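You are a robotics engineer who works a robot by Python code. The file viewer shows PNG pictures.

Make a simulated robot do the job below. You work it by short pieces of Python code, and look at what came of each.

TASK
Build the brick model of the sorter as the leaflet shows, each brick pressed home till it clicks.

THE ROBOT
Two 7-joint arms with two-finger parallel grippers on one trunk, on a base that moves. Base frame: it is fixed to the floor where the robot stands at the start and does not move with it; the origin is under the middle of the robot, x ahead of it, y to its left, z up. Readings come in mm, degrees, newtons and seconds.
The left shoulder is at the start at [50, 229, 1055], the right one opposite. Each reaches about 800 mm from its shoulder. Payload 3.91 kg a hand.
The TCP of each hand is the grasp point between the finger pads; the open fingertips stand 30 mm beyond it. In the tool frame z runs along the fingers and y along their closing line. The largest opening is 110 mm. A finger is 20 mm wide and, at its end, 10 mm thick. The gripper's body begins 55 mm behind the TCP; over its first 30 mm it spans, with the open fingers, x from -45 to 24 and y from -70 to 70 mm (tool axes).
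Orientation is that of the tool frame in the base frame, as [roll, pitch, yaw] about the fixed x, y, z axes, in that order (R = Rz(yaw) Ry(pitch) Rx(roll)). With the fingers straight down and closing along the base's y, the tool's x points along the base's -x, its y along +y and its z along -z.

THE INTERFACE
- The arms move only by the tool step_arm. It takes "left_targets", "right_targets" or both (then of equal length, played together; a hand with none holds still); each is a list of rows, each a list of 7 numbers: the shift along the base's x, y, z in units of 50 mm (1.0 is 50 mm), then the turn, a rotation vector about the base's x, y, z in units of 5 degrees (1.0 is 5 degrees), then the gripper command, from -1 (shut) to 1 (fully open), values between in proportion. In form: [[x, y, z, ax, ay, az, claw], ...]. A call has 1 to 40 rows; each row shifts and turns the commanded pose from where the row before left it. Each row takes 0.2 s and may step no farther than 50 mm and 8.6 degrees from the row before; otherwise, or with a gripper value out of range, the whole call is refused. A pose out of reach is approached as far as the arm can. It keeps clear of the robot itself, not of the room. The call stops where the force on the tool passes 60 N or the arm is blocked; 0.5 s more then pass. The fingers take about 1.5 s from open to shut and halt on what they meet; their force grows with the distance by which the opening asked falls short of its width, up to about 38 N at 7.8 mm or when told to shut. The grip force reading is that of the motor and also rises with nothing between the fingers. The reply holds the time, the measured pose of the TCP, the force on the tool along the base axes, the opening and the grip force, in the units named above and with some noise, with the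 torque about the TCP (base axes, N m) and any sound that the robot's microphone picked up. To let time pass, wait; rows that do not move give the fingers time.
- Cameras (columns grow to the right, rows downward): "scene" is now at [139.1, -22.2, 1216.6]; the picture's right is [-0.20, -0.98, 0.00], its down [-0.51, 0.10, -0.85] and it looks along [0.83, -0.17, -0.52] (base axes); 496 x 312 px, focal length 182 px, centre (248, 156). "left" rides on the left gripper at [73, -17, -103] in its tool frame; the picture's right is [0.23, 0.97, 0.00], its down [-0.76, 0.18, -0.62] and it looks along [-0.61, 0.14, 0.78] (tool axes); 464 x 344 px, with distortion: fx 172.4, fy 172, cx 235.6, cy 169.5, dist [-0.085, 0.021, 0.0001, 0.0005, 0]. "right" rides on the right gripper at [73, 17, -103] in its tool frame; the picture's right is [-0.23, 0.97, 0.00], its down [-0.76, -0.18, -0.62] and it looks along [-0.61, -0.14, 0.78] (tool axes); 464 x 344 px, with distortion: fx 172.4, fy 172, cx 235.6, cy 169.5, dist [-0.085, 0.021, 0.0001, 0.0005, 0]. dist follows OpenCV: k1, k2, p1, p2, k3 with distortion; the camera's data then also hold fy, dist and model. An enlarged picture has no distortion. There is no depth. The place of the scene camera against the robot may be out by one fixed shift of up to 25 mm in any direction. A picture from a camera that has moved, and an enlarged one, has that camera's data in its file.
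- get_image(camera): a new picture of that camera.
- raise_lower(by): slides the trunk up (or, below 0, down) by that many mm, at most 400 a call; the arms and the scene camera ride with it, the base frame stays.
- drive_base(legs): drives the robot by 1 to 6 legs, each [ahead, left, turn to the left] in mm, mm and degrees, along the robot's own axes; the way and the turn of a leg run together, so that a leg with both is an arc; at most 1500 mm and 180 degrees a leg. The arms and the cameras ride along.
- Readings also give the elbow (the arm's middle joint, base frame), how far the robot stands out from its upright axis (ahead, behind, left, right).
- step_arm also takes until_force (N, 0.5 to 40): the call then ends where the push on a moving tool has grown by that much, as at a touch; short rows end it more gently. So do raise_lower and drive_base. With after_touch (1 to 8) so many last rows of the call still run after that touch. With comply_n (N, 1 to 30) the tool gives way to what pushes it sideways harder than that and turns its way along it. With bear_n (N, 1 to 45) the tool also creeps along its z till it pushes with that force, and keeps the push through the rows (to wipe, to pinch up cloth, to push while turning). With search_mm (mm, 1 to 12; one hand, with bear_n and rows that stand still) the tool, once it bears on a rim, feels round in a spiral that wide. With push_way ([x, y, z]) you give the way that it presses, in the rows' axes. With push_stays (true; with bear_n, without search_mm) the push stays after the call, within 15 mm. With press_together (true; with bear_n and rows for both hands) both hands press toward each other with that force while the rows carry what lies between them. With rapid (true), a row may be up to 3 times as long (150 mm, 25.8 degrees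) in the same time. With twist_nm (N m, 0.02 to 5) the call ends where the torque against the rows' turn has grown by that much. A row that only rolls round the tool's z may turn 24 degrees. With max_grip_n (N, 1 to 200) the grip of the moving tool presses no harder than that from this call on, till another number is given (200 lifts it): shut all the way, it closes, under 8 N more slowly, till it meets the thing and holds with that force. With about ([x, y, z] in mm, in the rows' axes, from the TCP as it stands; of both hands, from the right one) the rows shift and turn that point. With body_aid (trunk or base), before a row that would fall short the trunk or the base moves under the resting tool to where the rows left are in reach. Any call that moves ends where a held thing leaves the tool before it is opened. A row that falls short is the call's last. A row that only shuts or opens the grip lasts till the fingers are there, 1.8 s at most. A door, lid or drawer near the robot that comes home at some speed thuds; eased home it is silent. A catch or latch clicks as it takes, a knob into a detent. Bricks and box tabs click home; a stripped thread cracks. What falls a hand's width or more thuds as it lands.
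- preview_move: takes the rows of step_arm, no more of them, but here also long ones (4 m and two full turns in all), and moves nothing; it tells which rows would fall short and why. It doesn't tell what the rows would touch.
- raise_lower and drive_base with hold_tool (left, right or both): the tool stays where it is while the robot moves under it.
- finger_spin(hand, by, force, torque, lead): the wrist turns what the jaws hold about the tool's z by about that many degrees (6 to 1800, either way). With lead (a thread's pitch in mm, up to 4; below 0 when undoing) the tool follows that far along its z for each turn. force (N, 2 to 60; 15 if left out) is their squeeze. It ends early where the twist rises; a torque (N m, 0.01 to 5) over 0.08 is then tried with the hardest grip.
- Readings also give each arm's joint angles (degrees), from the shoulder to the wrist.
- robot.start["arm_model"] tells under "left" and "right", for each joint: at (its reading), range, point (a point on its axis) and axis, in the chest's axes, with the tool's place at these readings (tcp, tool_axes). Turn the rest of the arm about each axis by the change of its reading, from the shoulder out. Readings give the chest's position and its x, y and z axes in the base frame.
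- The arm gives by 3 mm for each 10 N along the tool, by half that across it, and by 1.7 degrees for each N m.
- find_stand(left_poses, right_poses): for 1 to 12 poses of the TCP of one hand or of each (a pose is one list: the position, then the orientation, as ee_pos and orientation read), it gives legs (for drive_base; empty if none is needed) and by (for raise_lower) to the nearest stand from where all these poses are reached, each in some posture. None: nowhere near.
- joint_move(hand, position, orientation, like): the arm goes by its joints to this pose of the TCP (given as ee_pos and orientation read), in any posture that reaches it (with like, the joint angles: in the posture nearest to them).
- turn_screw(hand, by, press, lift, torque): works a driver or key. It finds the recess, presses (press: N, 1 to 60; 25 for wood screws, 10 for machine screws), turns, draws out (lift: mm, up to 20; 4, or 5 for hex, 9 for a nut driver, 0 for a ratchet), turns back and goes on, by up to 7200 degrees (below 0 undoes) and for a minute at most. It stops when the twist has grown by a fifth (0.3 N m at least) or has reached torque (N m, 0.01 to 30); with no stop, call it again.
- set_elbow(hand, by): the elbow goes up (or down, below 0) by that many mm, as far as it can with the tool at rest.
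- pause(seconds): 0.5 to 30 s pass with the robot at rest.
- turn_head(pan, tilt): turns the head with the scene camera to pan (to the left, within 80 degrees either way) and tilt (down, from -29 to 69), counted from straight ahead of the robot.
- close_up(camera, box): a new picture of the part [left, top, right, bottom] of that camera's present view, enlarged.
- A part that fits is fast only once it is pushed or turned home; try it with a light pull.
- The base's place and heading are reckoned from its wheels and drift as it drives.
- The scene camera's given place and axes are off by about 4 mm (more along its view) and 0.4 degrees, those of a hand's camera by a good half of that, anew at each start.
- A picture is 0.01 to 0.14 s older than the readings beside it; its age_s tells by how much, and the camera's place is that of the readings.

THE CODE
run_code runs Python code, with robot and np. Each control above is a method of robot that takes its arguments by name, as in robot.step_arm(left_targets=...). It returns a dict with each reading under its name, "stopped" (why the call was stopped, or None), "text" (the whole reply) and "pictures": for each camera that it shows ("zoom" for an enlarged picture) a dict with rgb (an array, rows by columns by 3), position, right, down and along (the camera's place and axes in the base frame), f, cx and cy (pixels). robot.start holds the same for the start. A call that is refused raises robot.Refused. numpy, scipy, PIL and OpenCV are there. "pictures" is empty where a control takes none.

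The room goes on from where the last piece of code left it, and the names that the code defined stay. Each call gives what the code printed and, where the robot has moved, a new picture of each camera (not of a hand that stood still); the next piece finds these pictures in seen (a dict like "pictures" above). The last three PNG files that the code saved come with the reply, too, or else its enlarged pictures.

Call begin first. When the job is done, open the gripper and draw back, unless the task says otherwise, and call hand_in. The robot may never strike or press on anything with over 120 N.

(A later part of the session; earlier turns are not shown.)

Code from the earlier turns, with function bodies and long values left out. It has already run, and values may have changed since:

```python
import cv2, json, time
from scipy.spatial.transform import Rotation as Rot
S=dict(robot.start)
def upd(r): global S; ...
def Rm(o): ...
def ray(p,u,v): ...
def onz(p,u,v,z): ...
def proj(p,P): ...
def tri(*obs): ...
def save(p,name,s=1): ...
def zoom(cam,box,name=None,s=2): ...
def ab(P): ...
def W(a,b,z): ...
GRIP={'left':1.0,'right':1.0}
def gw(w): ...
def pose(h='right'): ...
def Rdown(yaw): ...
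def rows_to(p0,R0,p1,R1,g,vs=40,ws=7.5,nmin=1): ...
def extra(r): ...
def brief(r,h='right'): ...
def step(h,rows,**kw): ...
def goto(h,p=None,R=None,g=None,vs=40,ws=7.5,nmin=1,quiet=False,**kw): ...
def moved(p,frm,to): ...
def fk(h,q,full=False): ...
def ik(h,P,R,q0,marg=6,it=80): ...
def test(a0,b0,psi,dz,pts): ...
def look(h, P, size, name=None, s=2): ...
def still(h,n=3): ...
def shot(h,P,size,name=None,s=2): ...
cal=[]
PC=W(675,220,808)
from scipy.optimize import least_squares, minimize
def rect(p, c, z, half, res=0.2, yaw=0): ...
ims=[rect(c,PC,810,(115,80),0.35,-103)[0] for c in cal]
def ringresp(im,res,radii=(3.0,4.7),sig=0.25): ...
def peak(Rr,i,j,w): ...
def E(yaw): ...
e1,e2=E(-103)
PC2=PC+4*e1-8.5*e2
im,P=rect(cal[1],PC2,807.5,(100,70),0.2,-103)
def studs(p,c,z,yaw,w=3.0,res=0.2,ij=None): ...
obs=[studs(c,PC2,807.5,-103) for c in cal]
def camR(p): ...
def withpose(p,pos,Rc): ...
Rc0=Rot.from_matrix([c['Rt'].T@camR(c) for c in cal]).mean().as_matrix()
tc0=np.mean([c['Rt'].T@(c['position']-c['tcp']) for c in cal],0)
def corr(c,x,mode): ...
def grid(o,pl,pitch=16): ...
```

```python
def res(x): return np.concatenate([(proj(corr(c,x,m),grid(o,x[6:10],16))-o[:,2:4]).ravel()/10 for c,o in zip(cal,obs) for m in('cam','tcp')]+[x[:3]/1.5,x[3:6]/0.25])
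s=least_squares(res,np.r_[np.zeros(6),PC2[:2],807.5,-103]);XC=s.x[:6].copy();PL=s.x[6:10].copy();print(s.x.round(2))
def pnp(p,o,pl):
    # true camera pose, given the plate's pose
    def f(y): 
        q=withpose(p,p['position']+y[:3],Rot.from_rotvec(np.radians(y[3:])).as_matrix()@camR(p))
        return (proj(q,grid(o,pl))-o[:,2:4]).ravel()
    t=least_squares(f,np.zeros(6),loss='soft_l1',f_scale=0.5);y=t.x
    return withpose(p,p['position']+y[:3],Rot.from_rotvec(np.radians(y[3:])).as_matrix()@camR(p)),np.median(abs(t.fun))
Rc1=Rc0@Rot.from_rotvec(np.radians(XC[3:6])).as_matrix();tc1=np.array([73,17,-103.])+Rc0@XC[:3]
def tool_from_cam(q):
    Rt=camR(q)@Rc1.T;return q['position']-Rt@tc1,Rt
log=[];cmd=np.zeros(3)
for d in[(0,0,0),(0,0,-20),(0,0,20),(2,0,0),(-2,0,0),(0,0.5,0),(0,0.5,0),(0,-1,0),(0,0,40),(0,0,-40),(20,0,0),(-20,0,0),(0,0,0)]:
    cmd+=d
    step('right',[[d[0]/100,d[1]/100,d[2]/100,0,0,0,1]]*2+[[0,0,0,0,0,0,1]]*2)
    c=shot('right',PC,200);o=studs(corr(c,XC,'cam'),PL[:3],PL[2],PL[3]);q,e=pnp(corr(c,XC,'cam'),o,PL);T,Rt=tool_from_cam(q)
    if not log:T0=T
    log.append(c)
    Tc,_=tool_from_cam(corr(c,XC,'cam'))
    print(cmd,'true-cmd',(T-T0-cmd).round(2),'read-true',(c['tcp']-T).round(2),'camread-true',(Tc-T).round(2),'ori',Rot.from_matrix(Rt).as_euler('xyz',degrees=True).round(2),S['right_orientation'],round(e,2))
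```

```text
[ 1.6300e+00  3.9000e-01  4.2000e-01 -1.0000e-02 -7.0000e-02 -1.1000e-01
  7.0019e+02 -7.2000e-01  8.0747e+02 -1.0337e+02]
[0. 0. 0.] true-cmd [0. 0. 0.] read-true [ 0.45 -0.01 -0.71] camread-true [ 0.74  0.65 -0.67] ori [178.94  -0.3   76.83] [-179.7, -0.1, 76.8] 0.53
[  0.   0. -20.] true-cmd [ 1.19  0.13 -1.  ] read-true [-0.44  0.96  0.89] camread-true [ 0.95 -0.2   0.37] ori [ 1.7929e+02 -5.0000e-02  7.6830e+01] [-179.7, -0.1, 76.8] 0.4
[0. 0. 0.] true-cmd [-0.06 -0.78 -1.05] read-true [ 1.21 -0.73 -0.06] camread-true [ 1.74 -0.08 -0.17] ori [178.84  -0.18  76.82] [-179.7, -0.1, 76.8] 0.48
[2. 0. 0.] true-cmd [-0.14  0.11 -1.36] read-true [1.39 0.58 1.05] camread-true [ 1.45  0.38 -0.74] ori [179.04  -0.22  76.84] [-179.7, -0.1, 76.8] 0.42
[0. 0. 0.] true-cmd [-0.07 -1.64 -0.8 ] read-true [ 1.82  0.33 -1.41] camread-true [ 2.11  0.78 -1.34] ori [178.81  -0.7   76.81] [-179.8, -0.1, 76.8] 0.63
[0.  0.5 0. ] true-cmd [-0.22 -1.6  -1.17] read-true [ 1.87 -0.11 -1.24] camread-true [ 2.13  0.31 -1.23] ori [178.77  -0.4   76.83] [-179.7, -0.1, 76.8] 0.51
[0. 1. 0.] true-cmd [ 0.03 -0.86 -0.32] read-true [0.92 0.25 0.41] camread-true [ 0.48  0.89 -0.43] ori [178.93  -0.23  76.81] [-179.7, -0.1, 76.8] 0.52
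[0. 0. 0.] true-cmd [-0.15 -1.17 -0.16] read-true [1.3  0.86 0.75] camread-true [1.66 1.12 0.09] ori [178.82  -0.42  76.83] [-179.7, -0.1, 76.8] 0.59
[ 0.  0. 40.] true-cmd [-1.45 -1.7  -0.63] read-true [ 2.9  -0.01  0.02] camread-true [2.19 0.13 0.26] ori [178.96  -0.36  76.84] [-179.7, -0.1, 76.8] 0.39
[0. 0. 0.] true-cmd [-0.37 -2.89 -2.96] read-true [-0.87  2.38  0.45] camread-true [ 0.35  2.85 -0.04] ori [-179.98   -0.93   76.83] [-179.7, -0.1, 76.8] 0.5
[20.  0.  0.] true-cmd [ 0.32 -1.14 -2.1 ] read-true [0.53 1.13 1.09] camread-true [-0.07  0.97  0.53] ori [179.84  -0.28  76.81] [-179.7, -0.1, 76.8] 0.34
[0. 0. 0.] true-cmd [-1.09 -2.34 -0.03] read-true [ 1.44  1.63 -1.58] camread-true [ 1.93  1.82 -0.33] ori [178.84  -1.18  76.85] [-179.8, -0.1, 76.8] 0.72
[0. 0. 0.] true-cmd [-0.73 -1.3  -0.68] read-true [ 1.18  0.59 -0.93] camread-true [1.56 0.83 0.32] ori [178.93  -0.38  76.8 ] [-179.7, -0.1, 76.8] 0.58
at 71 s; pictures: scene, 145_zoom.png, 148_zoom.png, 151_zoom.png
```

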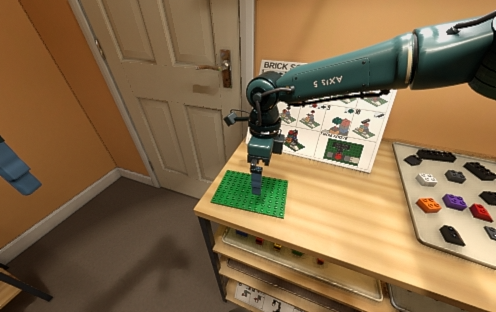

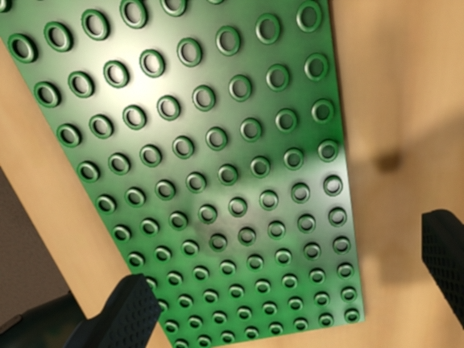

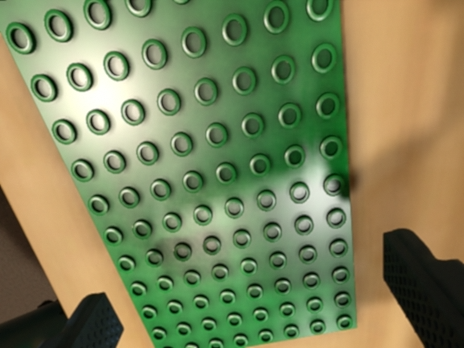

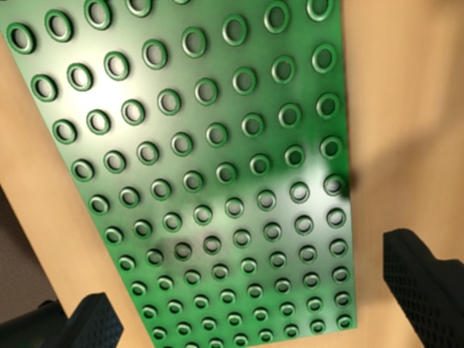

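```python
cm=np.cumsum([(0,0,0),(0,0,-20),(0,0,20),(2,0,0),(-2,0,0),(0,0.5,0),(0,0.5,0),(0,-1,0),(0,0,40),(0,0,-40),(20,0,0),(-20,0,0),(0,0,0)],0)
def pnp3(p,o,pl):
    def f(y): return (proj(withpose(p,p['position']+y,camR(p)),grid(o,pl))-o[:,2:4]).ravel()
    t=least_squares(f,np.zeros(3),loss='cauchy',f_scale=0.3)
    return withpose(p,p['position']+t.x,camR(p)),t.fun.reshape(-1,2)
for k,c in enumerate(log):
    cc=corr(c,XC,'cam');o=studs(cc,PL[:3],PL[2],PL[3]);q,e=pnp3(cc,o,PL);T,Rt=tool_from_cam(q)
    if k==0:T0=T;r0=c['tcp'];vis=cv2.resize(c['rgb'],None,fx=3,fy=3,interpolation=cv2.INTER_CUBIC);o0,e0=o,e
    print(cm[k],'true-cmd',(T-T0-cm[k]).round(2),'read-cmd',(c['tcp']-r0-cm[k]).round(2),'read-true',(c['tcp']-T).round(2),'cam-true',(cc['position']-q['position']).round(2),np.median(abs(e)).round(2))
for (i,j,u,v,sc),e in zip(o0,e0):
    a=(int((u+.5)*3),int((v+.5)*3));cv2.circle(vis,a,2,(255,0,0),-1);cv2.line(vis,a,(int(a[0]+e[0]*15),int(a[1]+e[1]*15)),(0,0,255),1)
save(vis,'a.png')
```

```text
[0. 0. 0.] true-cmd [0. 0. 0.] read-cmd [0. 0. 0.] read-true [-1.44  0.2   0.76] cam-true [-1.16  0.86  0.8 ] 0.17
[  0.   0. -20.] true-cmd [ 0.34 -0.09 -0.59] read-cmd [0.3 1.1 0.6] read-true [-1.48  1.39  1.96] cam-true [-0.09  0.24  1.43] 0.15
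[0. 0. 0.] true-cmd [ 0.   -1.13 -1.17] read-cmd [ 0.7 -1.5 -0.4] read-true [-0.75 -0.17  1.53] cam-true [-0.22  0.49  1.43] 0.19
[2. 0. 0.] true-cmd [-0.18 -0.01 -1.33] read-cmd [0.8 0.7 0.4] read-true [-0.46  0.91  2.5 ] cam-true [-0.4   0.71  0.71] 0.25
[0. 0. 0.] true-cmd [ 0.21 -1.21 -1.18] read-cmd [ 1.3 -1.3 -1.5] read-true [-0.36  0.11  0.44] cam-true [-0.06  0.56  0.52] 0.21
[0.  0.5 0. ] true-cmd [ 0.05 -1.56 -1.43] read-cmd [ 1.2 -1.7 -1.7] read-true [-0.29  0.06  0.5 ] cam-true [-0.04  0.48  0.5 ] 0.22
[0. 1. 0.] true-cmd [ 0.1  -1.08 -0.38] read-cmd [ 0.5 -0.6  0.8] read-true [-1.04  0.68  1.94] cam-true [-1.48  1.33  1.1 ] 0.18
[0. 0. 0.] true-cmd [ 0.06 -1.11 -0.47] read-cmd [ 0.7 -0.3  1.3] read-true [-0.8   1.01  2.53] cam-true [-0.44  1.28  1.87] 0.3
[ 0.  0. 40.] true-cmd [-0.43 -1.39 -0.58] read-cmd [ 1.  -1.7  0.1] read-true [-0.02 -0.11  1.45] cam-true [-0.73  0.03  1.69] 0.21
[0. 0. 0.] true-cmd [-1.65 -1.76 -2.39] read-cmd [-1.7 -0.5 -1.8] read-true [-1.49  1.46  1.35] cam-true [-0.27  1.93  0.87] 0.17
[20.  0.  0.] true-cmd [-0.82 -0.78 -1.43] read-cmd [ 0.4  0.  -0.3] read-true [-0.22  0.98  1.89] cam-true [-0.82  0.83  1.33] 0.11
[0. 0. 0.] true-cmd [-0.82 -1.11 -0.71] read-cmd [-0.1 -0.7 -0.9] read-true [-0.72  0.61  0.58] cam-true [-0.24  0.81  1.82] 0.24
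[0. 0. 0.] true-cmd [-0.76 -1.11 -0.74] read-cmd [ 0.  -0.7 -0.9] read-true [-0.68  0.61  0.6 ] cam-true [-0.3   0.85  1.85] 0.2
at 71 s; pictures: a.png
```

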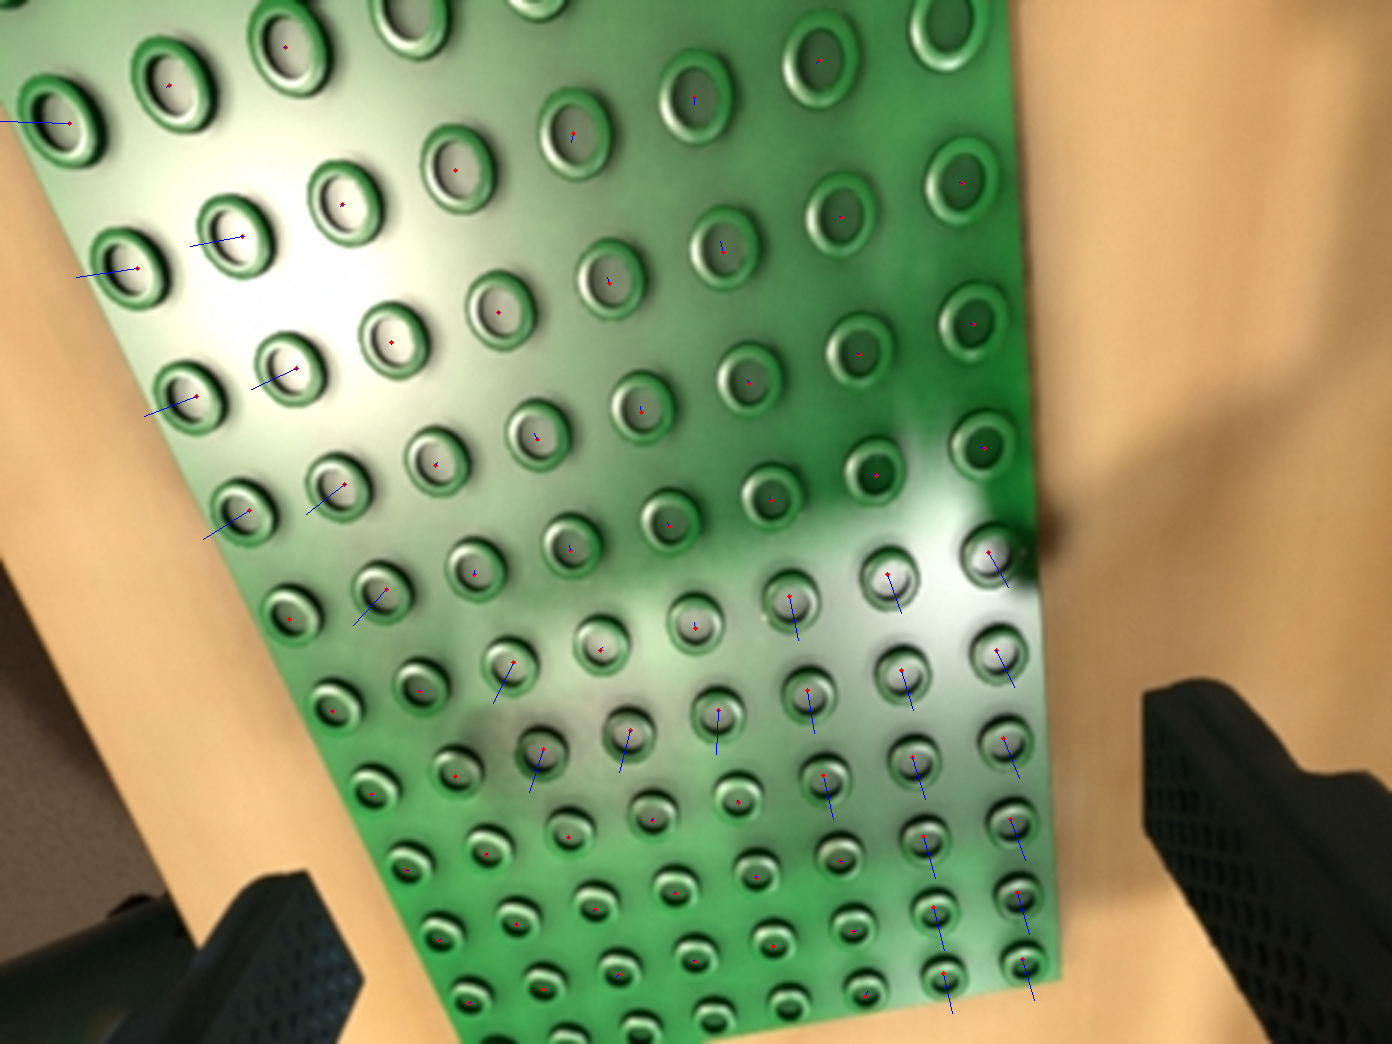

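```python
allv=cal+log[:2]+log[8:11];allo=[studs(corr(c,XC,'cam'),PL[:3],PL[2],PL[3]) for c in allv]
for it in range(2):
    # per-view camera place from the plate, then mean offsets
    def res(x):
        out=[]
        for k,(c,o) in enumerate(zip(allv,allo)):
            q=corr(c,x,'cam');d=x[10+3*k:13+3*k]
            e=(proj(withpose(q,q['position']+d,camR(q)),grid(o,x[6:10]))-o[:,2:4]).ravel()
            out+= [np.sign(e)*np.sqrt(np.log1p((e/0.3)**2)),d/0.5]
        return np.concatenate(out+[x[:3]/1.5,x[3:6]/0.25])
    s=least_squares(res,np.r_[XC,PL,np.zeros(3*len(allv))]);XC=s.x[:6].copy();PL=s.x[6:10].copy()
    allo=[studs(corr(c,XC,'cam'),PL[:3],PL[2],PL[3]) for c in allv]
print(XC.round(2),PL.round(2));print(s.x[10:].reshape(-1,3).round(1).tolist())
Rc1=Rc0@Rot.from_rotvec(np.radians(XC[3:6])).as_matrix();tc1=np.array([73,17,-103.])+Rc0@XC[:3]
print(tc1,np.mean([c['Rt'].T@(c['position']-c['tcp']) for c in cal+log],0))
goto('right',W(690,100,960),Rdown(140),quiet=True)
goto('right',W(760,-300,950),Rdown(150));still('right')
v1=shot('right',W(760,-330,815),260,'a.png',3)
```

```text
[ 1.87  0.61  0.4   0.   -0.06 -0.13] [ 6.9999e+02 -5.9000e-01  8.0885e+02 -1.0333e+02]
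[[-0.8, -0.4, -0.1], [-0.7, -0.2, -0.6], [1.0, -0.4, 0.6], [0.4, 0.4, -1.0], [0.4, 0.2, -0.6], [-0.2, 1.9, 0.6], [-1.1, 0.1, 1.0], [-0.2, 0.4, 0.1], [0.8, -0.5, 0.4], [-0.3, 0.1, -0.2], [0.3, 0.3, -0.4], [-0.1, -1.6, 0.4], [0.4, -0.5, -0.1]]
[  71.87137937   18.65565073 -103.0689353 ] [  73.09289896   17.22920516 -102.6569833 ]
t 75.8 right pos [627.5, -519.7, 953.0] ab [ 757.4 -300.4  953. ] ori [-179.9, 0.0, 150.0] F [0.2, -0.2, -0.2] w 110.0 gf 0.0 J [122.6, 84.3, -110.0, 89.7, -87.0, 102.7, -143.2] stopped: None []
at 76 s; pictures: scene, right, a.png
```

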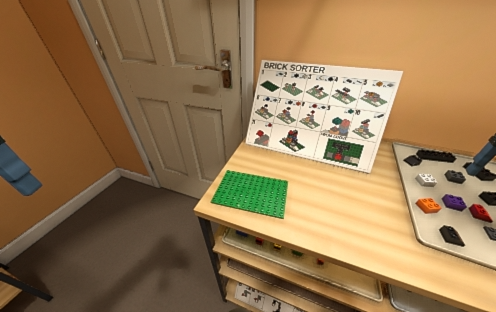

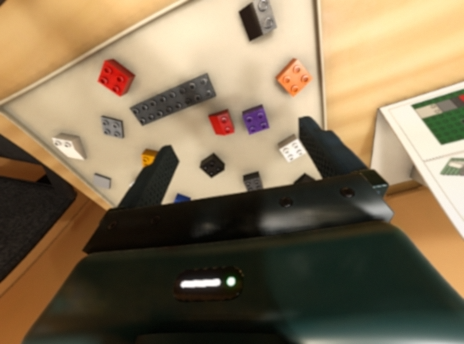

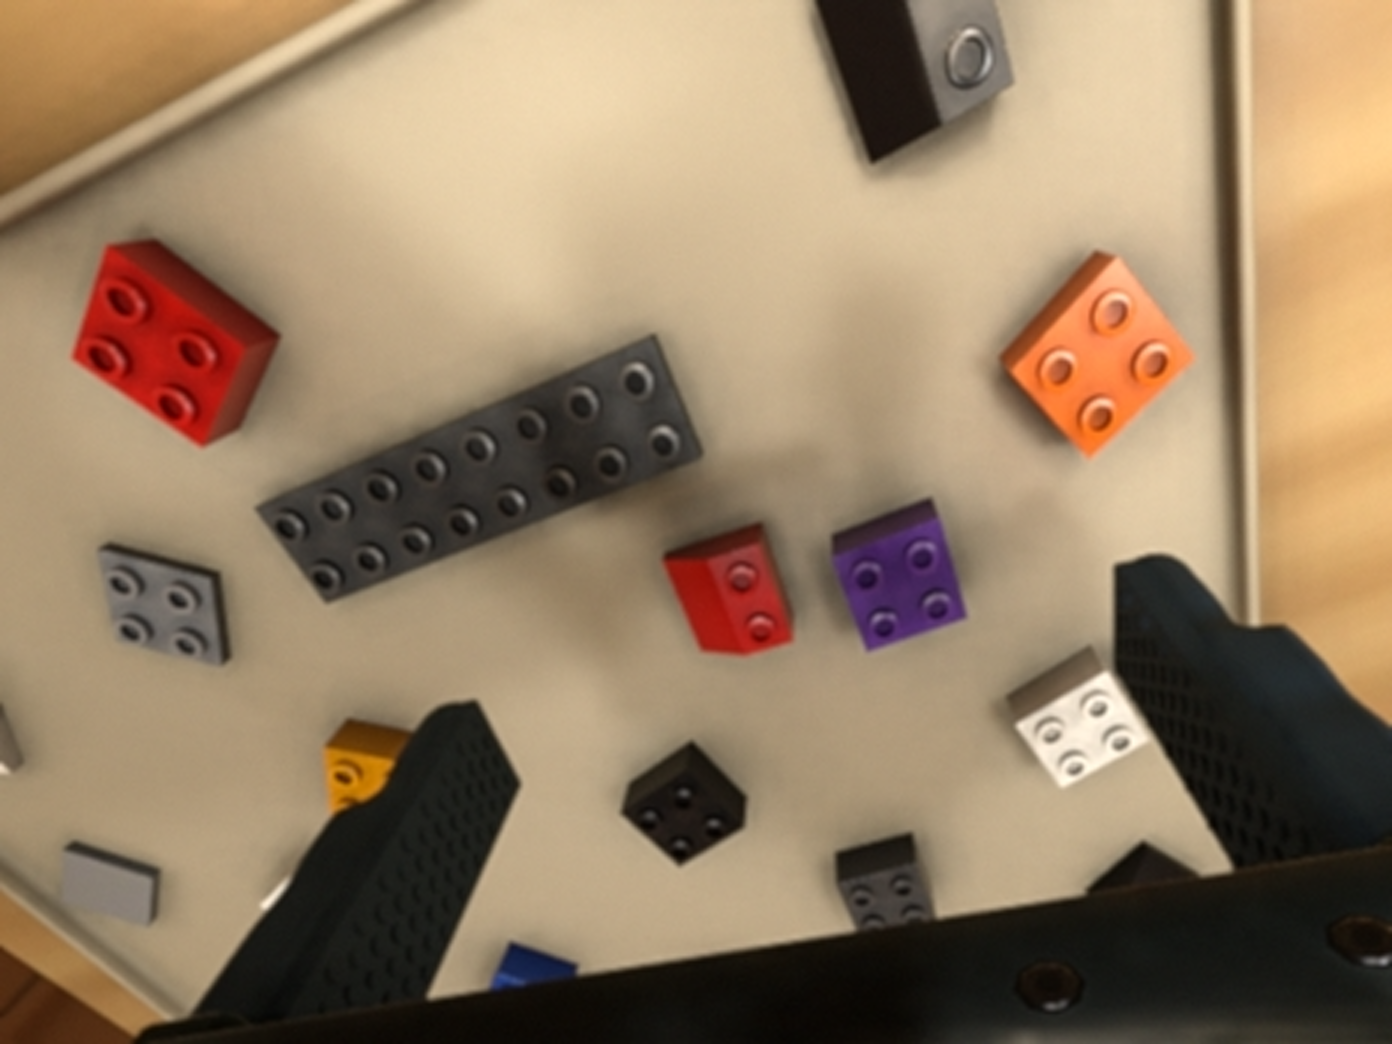

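```python
from scipy.spatial import ConvexHull
HS=3.6
def model(nx,h,typ='b'):
    L=nx*8-0.1;Wd=15.9
    if typ=='s': prof=[(-L,0),(L,0),(L,3.4),(-L+16,h),(-L,h)];st=[(-(nx-1)*8,y) for y in(-8,8)]
    else:
        prof=[(-L,0),(L,0),(L,h),(-L,h)];st=[((i-(nx-1)/2)*16,y) for i in range(nx) for y in(-8,8)] if typ=='b' else []
    n=len(prof);ed=[]
    N=[]
    for i in range(n):
        d=np.subtract(prof[(i+1)%n],prof[i]);v=np.array([d[1],0,-d[0]]);N.append(v/np.linalg.norm(v))
    for i in range(n):
        a,b=prof[i],prof[(i+1)%n]
        for s in(-1,1): ed.append(((a[0],s*Wd,a[1]),(b[0],s*Wd,b[1]),N[i],np.array([0,s,0.])))
        ed.append(((a[0],-Wd,a[1]),(a[0],Wd,a[1]),N[i],N[i-1]))
    P=[];T=[];N1=[];N2=[];Wt=[];ID=[]
    for k,(a,b,n1,n2) in enumerate(ed):
        a=np.array(a,float);b=np.array(b,float);l=np.linalg.norm(b-a);m=max(2,int(l/1.0))
        for t in (np.arange(m)+.5)/m: P.append(a+t*(b-a));T.append((b-a)/l);N1.append(n1);N2.append(n2);Wt.append(1.);ID.append(k)
    for (x,y) in st:
        for r in(2.95,4.55):
            for t in np.arange(16)*2*np.pi/16:
                P.append([x+r*np.cos(t),y+r*np.sin(t),h+HS]);T.append([-np.sin(t),np.cos(t),0]);N1.append([0,0,1]);N2.append([0,0,1]);Wt.append(0.6);ID.append(-1)
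    V=np.array([(x,s*Wd,z) for x,z in prof for s in(-1,1)])
    return dict(P=np.array(P),T=np.array(T,float),N1=np.array(N1,float),N2=np.array(N2,float),W=np.array(Wt),ID=np.array(ID),V=V,nx=nx,h=h,typ=typ,st=st)
B22=model(2,19.2);P22=model(2,6.4);T22=model(2,6.4,'t');S22=model(2,19.2,'s');S23=model(3,19.2,'s')
MOD=dict(k26=model(6,19.2),k24=model(4,19.2),p28=model(8,6.4),ks1=S22,ks2=S22,rs=S22,ws=S23,kp=P22,gp=P22,t1=T22,t2=T22)
for k in('teal','dg','blue','w1','w2','k22','purple','orange','yel','red'):MOD[k]=B22
def grads(p,sig):
    key='_g%.2f'%sig
    if key not in p:
        f=cv2.GaussianBlur(np.log(p['rgb'].astype(np.float32)+20),(0,0),sig)
        p[key]=np.concatenate([cv2.Sobel(f,cv2.CV_32F,1,0,ksize=3),cv2.Sobel(f,cv2.CV_32F,0,1,ksize=3)],2)/8*sig
    return p[key]
def samp(G,uv):
    H,Wd=G.shape[:2];u=np.clip(uv[:,0],0,Wd-1.001);v=np.clip(uv[:,1],0,H-1.001);i=v.astype(int);j=u.astype(int);a=(v-i)[:,None];b=(u-j)[:,None]
    ok=(uv[:,0]>1)&(uv[:,0]<Wd-2)&(uv[:,1]>1)&(uv[:,1]<H-2)
    return ((G[i,j]*(1-b)+G[i,j+1]*b)*(1-a)+(G[i+1,j]*(1-b)+G[i+1,j+1]*b)*a)*ok[:,None]
def visible(p,m,t,R):
    c=R.T@(np.array(p['position'])-t)-m['P']
    return ((m['N1']*c).sum(1)>0)|((m['N2']*c).sum(1)>0)
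def escore(p,m,t,R,sig,vis):
    P=m['P'][vis]@R.T+t;uv=proj(p,P);d=proj(p,P+m['T'][vis]@R.T*0.3)-uv;d/=np.linalg.norm(d,axis=1)[:,None]+1e-9
    g=samp(grads(p,sig),uv);gx,gy=g[:,:3],g[:,3:]
    nn=np.linalg.norm(gx*d[:,1:2]-gy*d[:,0:1],axis=1);tt=np.linalg.norm(gx*d[:,0:1]+gy*d[:,1:2],axis=1)
    w=m['W'][vis]
    return float((w*(np.sqrt(nn+0.003)-np.sqrt(tt+0.003))).sum()/w.sum())
def Rz(a):
    c,s=np.cos(np.radians(a)),np.sin(np.radians(a));return np.array([[c,-s,0],[s,c,0],[0,0,1.]])
def nm(f,x0,st,tol=0.02):
    x0=np.array(x0,float);r=minimize(f,x0,method='Nelder-Mead',options=dict(initial_simplex=np.vstack([x0,x0+np.diag(st)]),xatol=tol,fatol=1e-5,maxfev=400));return r.x,-r.fun
def fit(p,m,x0,z,yaws=None,rng=0,freez=False):
    # x0=(x,y,yaw); brick flat on height z
    ppm=p['f']/np.dot(np.array([x0[0],x0[1],z])-p['position'],p['along'])
    sg=lambda mm:round(max(0.9,mm*ppm),1)
    def sc(x,s,vis=None):
        t=np.array([x[0],x[1],x[3] if len(x)>3 else z]);R=Rz(x[2])
        return escore(p,m,t,R,s,visible(p,m,t,R) if vis is None else vis)
    g=np.arange(-rng,rng+.1,2.5) if rng else [0]
    C=[(sc((x0[0]+dx,x0[1]+dy,a),sg(1.3)),x0[0]+dx,x0[1]+dy,a) for a in (yaws if yaws is not None else [x0[2]]) for dx in g for dy in g]
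    C.sort(reverse=True);best=[]
    for c in C[:6]:
        x,s=nm(lambda x:-sc(x,sg(0.8)),c[1:],[1.2,1.2,4],0.1)
        x,s=nm(lambda x:-sc(x,sg(0.3)),x,[.4,.4,1]);best.append((s,x))
    s,x=max(best,key=lambda b:b[0])
    if freez: x,s=nm(lambda x:-sc(x,sg(0.3)),np.r_[x,z],[.4,.4,1,1])
    return x,s
def draw(vis,p,m,t,R,s,col=(0,255,255),all=False):
    v=visible(p,m,t,R)|all
    for u in proj(p,m['P'][v]@R.T+t)[::1]:
        if abs(u).max()<5000: cv2.circle(vis,(int(round((u[0]+.5)*s-.5)),int(round((u[1]+.5)*s-.5))),1,col,-1)
def big(p,s): return cv2.resize(p['rgb'],None,fx=s,fy=s,interpolation=cv2.INTER_CUBIC)
def C(c):
    # calibrated view: mean of the camera's own data and the TCP reading
    q=corr({k:v for k,v in c.items() if not k.startswith('_g')},XC,'cam')
    q['position']=0.5*(q['position']+c['tcp']+c['Rt']@tc1);return q
q=C(v1);vis=big(q,3);t0=time.time()
for k,(u,v),ys in[('red',(160,345),range(0,90,10)),('orange',(1100,365),range(0,90,10)),('purple',(905,590),range(0,90,10)),('w1',(1085,730),range(0,90,10)),('k22',(683,818),range(0,90,10)),('gp',(160,605),range(0,90,10)),('p28',(470,480),range(0,180,6)),('rs',(735,600),range(0,360,12))]:
    m=MOD[k];X=onz(q,u/3,v/3,802+m['h']);x,s=fit(q,m,[X[0],X[1],0],802,ys,2.5,True);print(k,x.round(1),round(s,3),ab(np.r_[x[:2],0]).round())
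    draw(vis,q,m,np.array([x[0],x[1],x[3]]),Rz(x[2]),3)
save(vis,'a.png');print(time.time()-t0)
```

```text
red [ 492.1 -613.6    5.   796.1] 0.324 [ 658. -432.    0.]
orange [ 655.2 -441.5    6.2  801.7] 0.244 [ 760. -217.    0.]
purple [ 667.6 -514.8   67.8  798.4] 0.262 [ 794. -283.    0.]
w1 [ 739.4 -500.1   -4.8  809.7] 0.299 [ 858. -247.    0.]
k22 [ 685.3 -632.    83.7  790.9] 0.347 [ 847. -389.    0.]
gp [ 519.1 -691.6   30.3  800.8] 0.286 [ 707. -497.    0.]
p28 [ 564.2 -585.7   66.8  802.8] 0.276 [ 718. -383.    0.]
rs [ 637.3 -557.5  244.4  798. ] 0.262 [ 778. -333.    0.]
12.049344301223755
at 76 s; pictures: a.png
```

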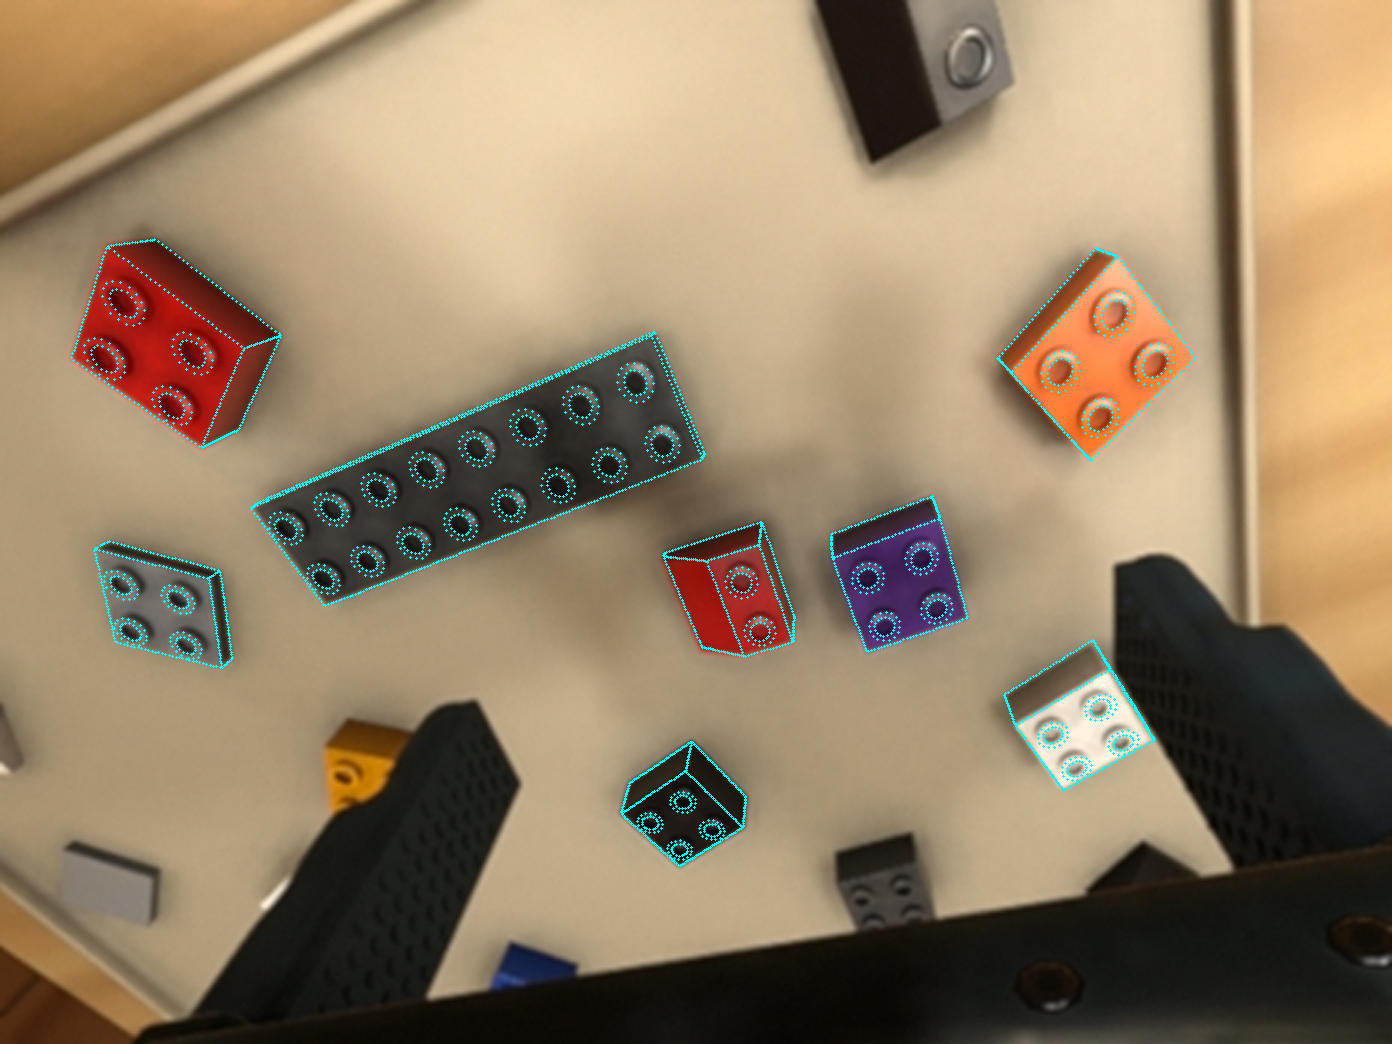

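```python
def down(h,dist,force=3,rowmm=4,**kw):
    n=int(np.ceil(dist/rowmm))
    return step(h,[[0,0,-dist/n/50,0,0,0,GRIP[h]]]*n,until_force=force,**kw)
def rel(h,d,g=None,vs=40,nmin=1,hold=0,**kw):
    d=np.array(d,float);n=int(max(nmin,np.ceil(np.linalg.norm(d)/vs)));g=GRIP[h] if g is None else g
    return step(h,[list(map(float,np.r_[d/n/50,0,0,0,g]))]*n+[[0,0,0,0,0,0,g]]*hold,**kw)
goto('right',W(778,-420,900),Rdown(150),g=-1)
rel('right',[0,0,0],g=-1,nmin=3)
goto('right',W(778,-420,848),Rdown(150),vs=20)
r=down('right',24,3,2);brief(r)
r=upd(robot.pause(seconds=0.5));brief(r)
rel('right',[0,0,70])
goto('right',W(700,0,900),Rdown(150))
goto('right',W(700,0,848),Rdown(150),vs=20)
r=down('right',26,3,2);brief(r)
r=upd(robot.pause(seconds=0.5));brief(r)
zoom('scene',[290,160,374,215],'a.png')
rel('right',[0,0,70])
```

```text
t 77.8 right pos [609.7, -638.7, 898.6] ab [ 777.2 -419.   898.6] ori [179.7, -0.2, 150.0] F [-0.2, 0.1, 0.0] w 13.2 gf 0.1 J [114.8, 86.0, -110.8, 68.2, -89.5, 94.5, -166.5] stopped: None []
t 79.7 right pos [612.3, -638.6, 848.6] ab [ 779.7 -418.1  848.6] ori [-179.9, 0.0, 149.9] F [0.4, -0.3, -0.6] w 0.1 gf 26.9 J [108.2, 86.0, -113.5, 68.4, -87.0, 85.4, -166.4] stopped: None []
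t 82.0 right pos [611.1, -640.2, 833.1] ab [ 779.  -420.   833.1] ori [-179.9, 0.1, 149.9] F [0.6, 0.5, 0.2] w 0.1 gf 26.7 J [106.1, 85.8, -114.0, 68.1, -86.0, 82.9, -166.6] stopped: stopped in row 9 (right hand): the force on the tool changed by as much as was asked; the commanded pose now lies on the row's line, as far along as the tool got ["stopped in row 9 (right hand): the force on the tool changed by as much as was asked; the commanded pose now lies on the row's line, as far along as the tool got"]
t 82.5 right pos [610.2, -640.2, 834.4] ab [ 778.2 -420.3  834.4] ori [-179.9, 0.1, 149.9] F [-0.3, 0.3, -0.3] w 0.1 gf 27.1 J [106.2, 86.0, -114.0, 68.3, -86.2, 83.0, -166.6] stopped: None []
t 86.1 right pos [663.5, -216.8, 899.7] ab [698.   -1.2 899.7] ori [180.0, 0.0, 149.9] F [-0.8, 0.5, 0.2] w 0.1 gf 26.6 J [108.6, 51.9, -106.7, 109.6, -80.0, 84.4, -92.8] stopped: None []
t 87.2 right pos [667.0, -214.4, 845.9] ab [700.6   2.2 845.9] ori [179.9, 0.1, 150.1] F [-0.9, -0.9, -1.1] w 0.1 gf 26.2 J [102.4, 51.2, -108.9, 108.9, -85.6, 78.8, -92.4] stopped: None []
t 89.8 right pos [668.3, -214.3, 830.0] ab [701.8   2.7 830. ] ori [179.9, 0.1, 150.1] F [0.0, -0.2, 0.8] w 0.1 gf 26.6 J [100.4, 51.0, -109.5, 108.8, -87.4, 77.1, -92.1] stopped: stopped in row 11 (right hand): the force on the tool changed by as much as was asked; the commanded pose now lies on the row's line, as far along as the tool got ["stopped in row 11 (right hand): the force on the tool changed by as much as was asked; the commanded pose now lies on the row's line, as far along as the tool got"]
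t 90.3 right pos [668.3, -214.2, 830.0] ab [701.8   2.8 830. ] ori [179.9, 0.1, 150.1] F [0.0, -0.1, 0.0] w 0.1 gf 27.3 J [100.4, 51.0, -109.5, 108.8, -87.5, 77.1, -92.0] stopped: None []
at 91 s; pictures: scene, right, a.png
```

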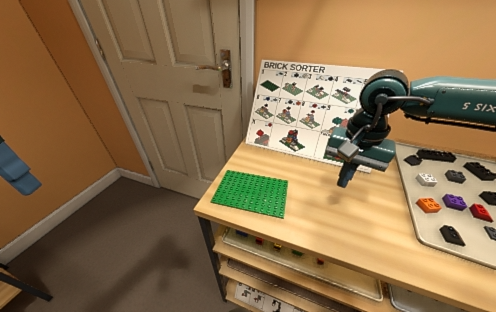

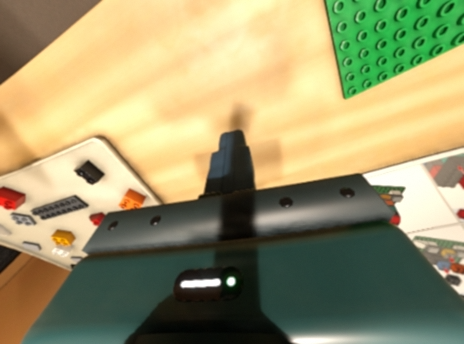

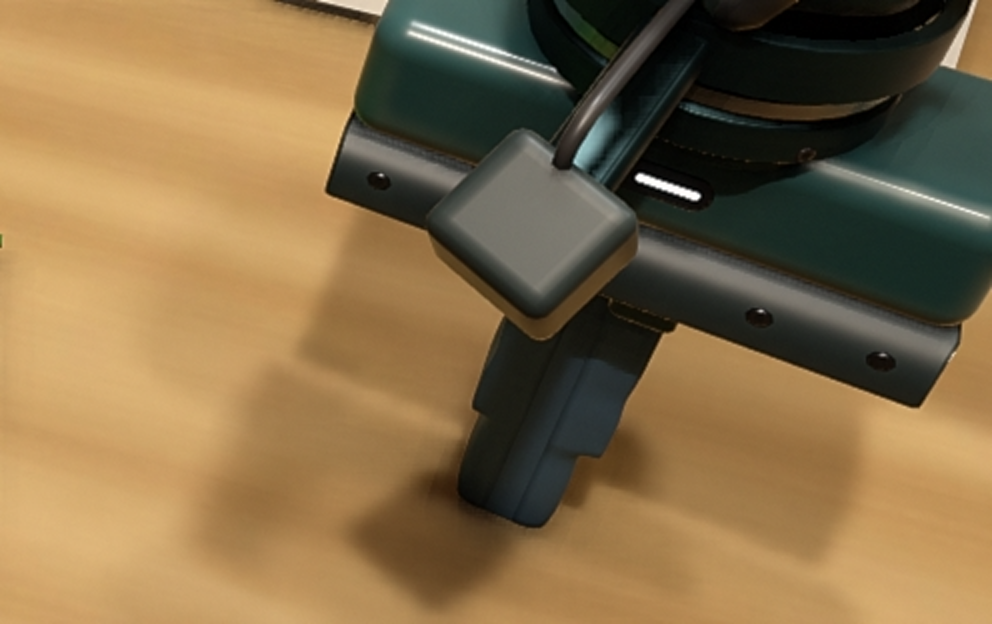

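```python
ZT=799.5;ZY=802.7
def stand():
    x,y,h=S['robot x, y, heading'];p=ab(np.array([x,y,0]));return np.array([p[0],p[1],h+18])
def drive_to(a,b,psi=None):
    if psi is not None and abs(psi-stand()[2])>0.5: upd(robot.drive_base(legs=[[0,0,float(psi-stand()[2])]]))
    s=stand();d=Rz(-s[2])@np.array([a-s[0],b-s[1],0])
    r=upd(robot.drive_base(legs=[[float(d[0]),float(d[1]),0]]));print('stand',stand().round(1),r['stopped'],extra(r));return r
goto('right',W(680,-100,980),Rdown(150),g=gw(60))
drive_to(215,-290,60)
r=upd(robot.turn_head(pan=-60,tilt=28))
brief(r)
```

```text
t 92.4 right pos [617.1, -305.2, 979.9] ab [681.2 -99.6 979.9] ori [179.9, 0.1, 150.1] F [-1.0, 0.7, -0.5] w 59.5 gf 0.1 J [117.7, 69.7, -100.4, 114.8, -74.8, 100.0, -102.8] stopped: None []
stand [ 221.5 -287.6   59.8] None []
t 98.6 right pos [613.9, -324.5, 978.5] ab [ 684.1 -118.9  978.5] ori [-180.0, 0.1, -170.1] F [-0.2, 0.1, -0.2] w 59.5 gf 0.0 J [117.6, 69.6, -100.4, 114.7, -74.9, 100.1, -102.8] stopped: None []
at 99 s; pictures: scene, right, left
```

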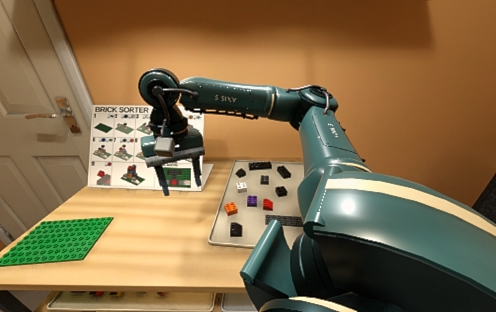

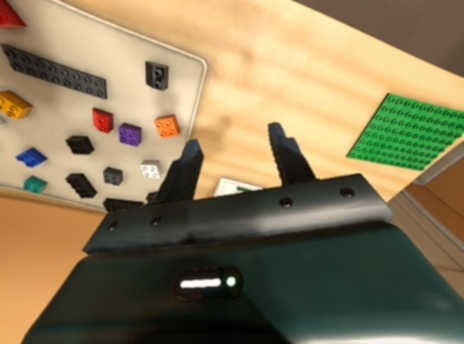

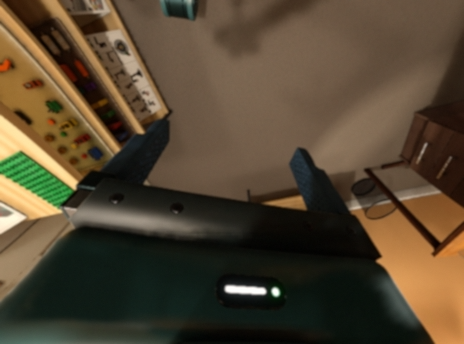

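```python
step('left',[[0,0,0,0,0,1.5,1]]*28)
pl_=robot.get_image(camera='left')['pictures']['left'];save(pl_,'b.png',2)
goto('right',W(860,-330,950),Rdown(162));still('right')
v2=shot('right',W(930,-360,815),260,'a.png',3)
pf=robot.get_image(camera='right')['pictures']['right'];save(pf,'c.png',2)
```

```text
t 107.1 right pos [717.1, -578.0, 949.8] ab [ 860.6 -328.1  949.8] ori [-179.9, 0.1, 162.2] F [0.2, -0.5, 0.1] w 59.5 gf 0.1 J [117.1, 101.5, -96.3, 98.1, -92.7, 110.8, -124.1] stopped: None []
at 108 s; pictures: scene, right, left, b.png, a.png, c.png
```

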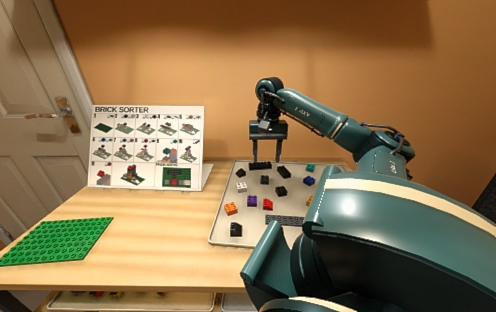

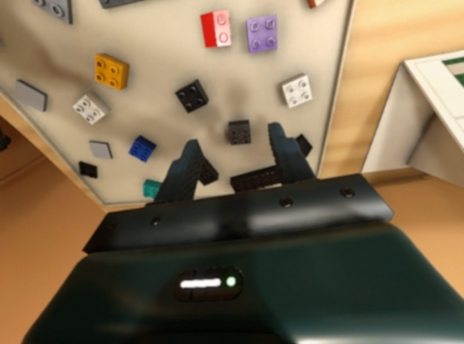

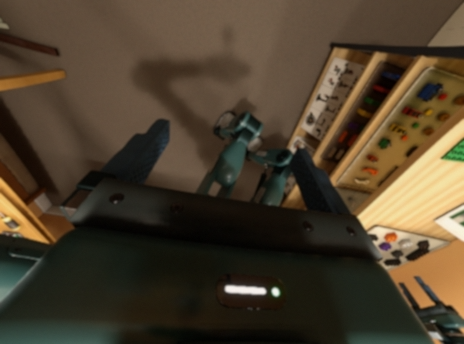

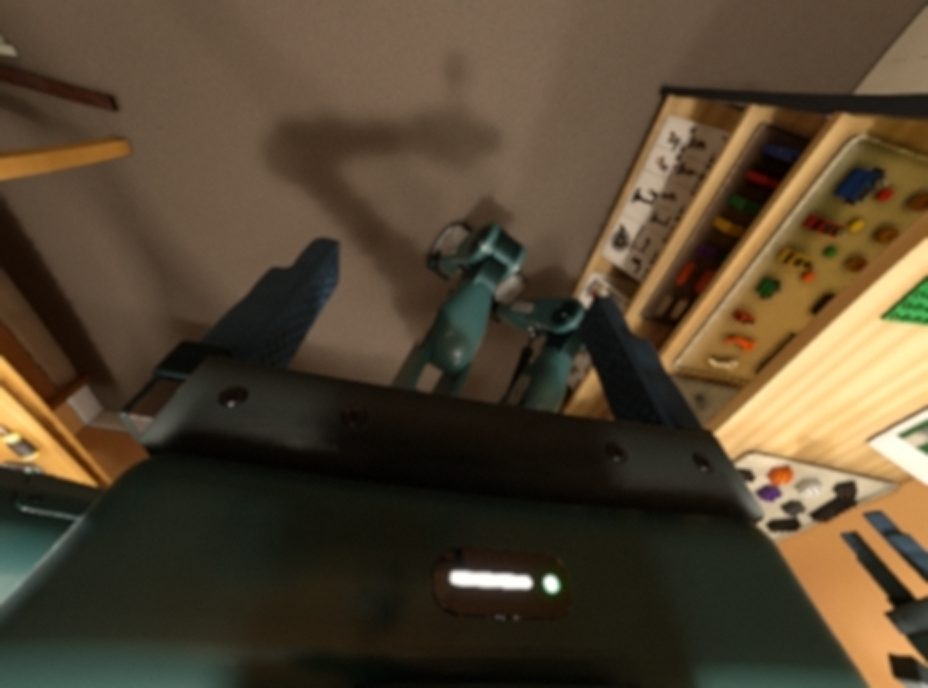

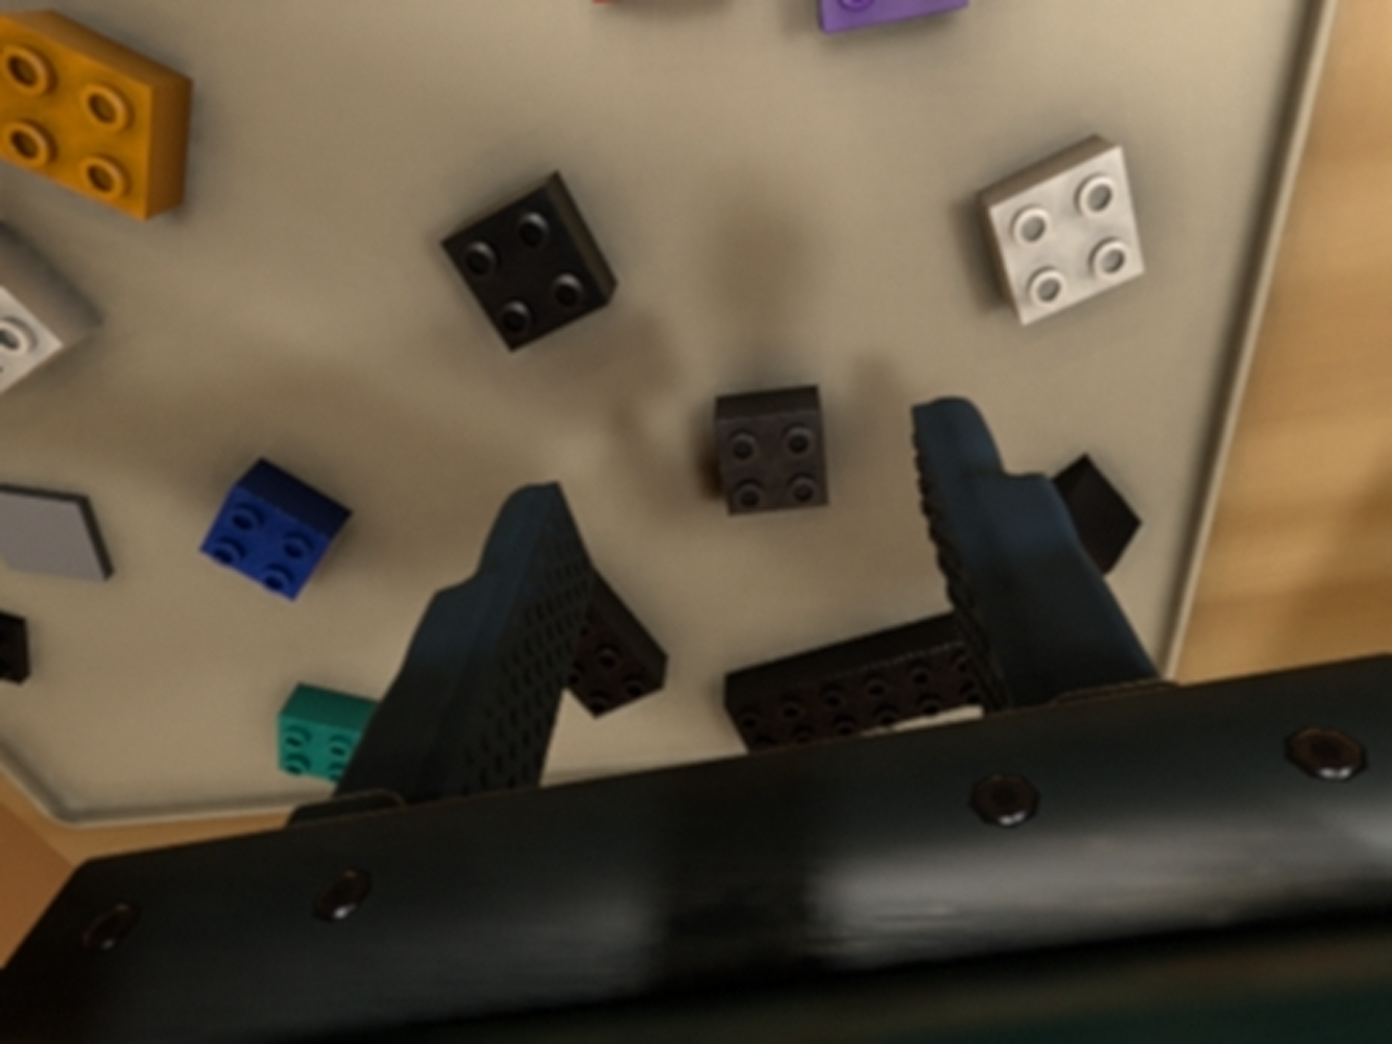

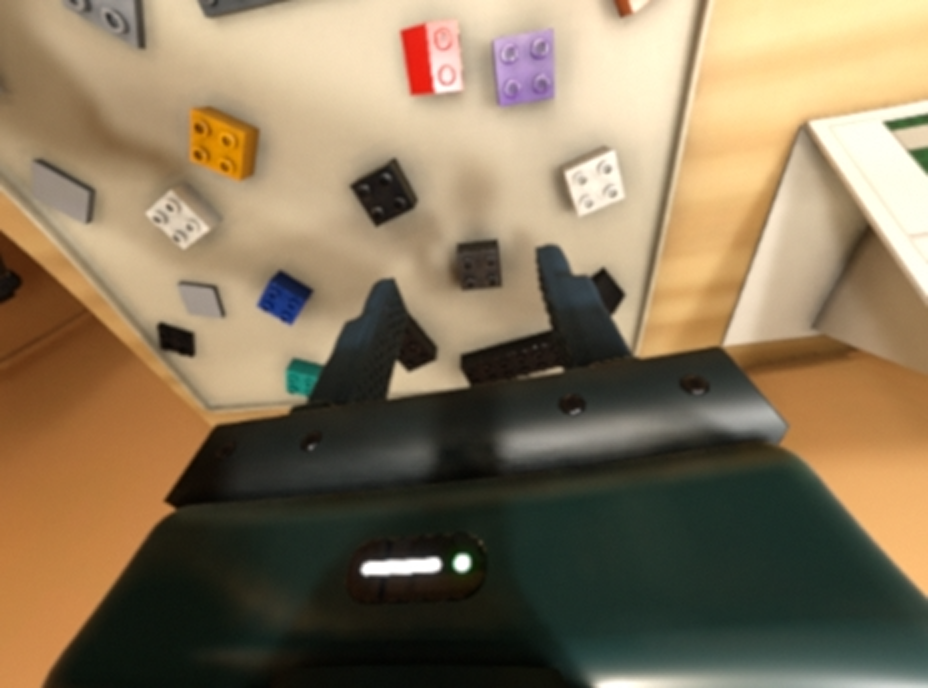

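```python
pf['tcp'],pf['Rt']=pose('right');qf=C(pf)
print('table back',[ab(onz(qf,u/2,v/2,800)).round() for u,v in[(730,346),(830,335),(660,353)]],'tray back',[ab(onz(qf,u/2,v/2,808)).round() for u,v in[(212,409),(290,406)]])
print('leaflet foot',[ab(onz(qf,u/2,v/2,800)).round() for u,v in[(808,123),(722,345)]])
# gripper body corners seen from the camera (lower face at tool z=-55)
for u,v in[(166,500),(787,425),(215,425),(722,348)]:
    o,d=ray(qf,u/2,v/2);o=pf['Rt'].T@(o-pf['tcp']);d=pf['Rt'].T@d;print('body',(o+d*(24-o[0])/d[0]).round())
goto('right',W(930,-420,940),Rdown(150),g=1);still('right',4)
pf2=robot.get_image(camera='right')['pictures']['right'];pf2['tcp'],pf2['Rt']=pose('right');save(pf2,'c.png',2)
v3=shot('right',W(960,-420,815),280,'a.png',3)
```

```text
table back [array([1052., -107.,  800.]), array([1060.,   -7.,  800.]), array([1045., -178.,  800.])] tray back [array([1014., -670.,  808.]), array([1028., -573.,  808.])]
leaflet foot [array([857., -99., 800.]), array([1048., -116.,  800.])]
body [ 24. -52. -74.]
body [ 24.  53. -75.]
body [ 24. -53. -57.]
body [ 24.  53. -58.]
t 108.9 right pos [756.9, -687.3, 942.2] ab [ 932.2 -419.8  942.2] ori [179.7, -0.2, 149.6] F [0.7, -0.6, 0.3] w 109.9 gf 0.1 J [113.2, 102.6, -90.9, 77.2, -99.8, 109.9, -135.1] stopped: None []
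at 110 s; pictures: scene, right, c.png, a.png
```

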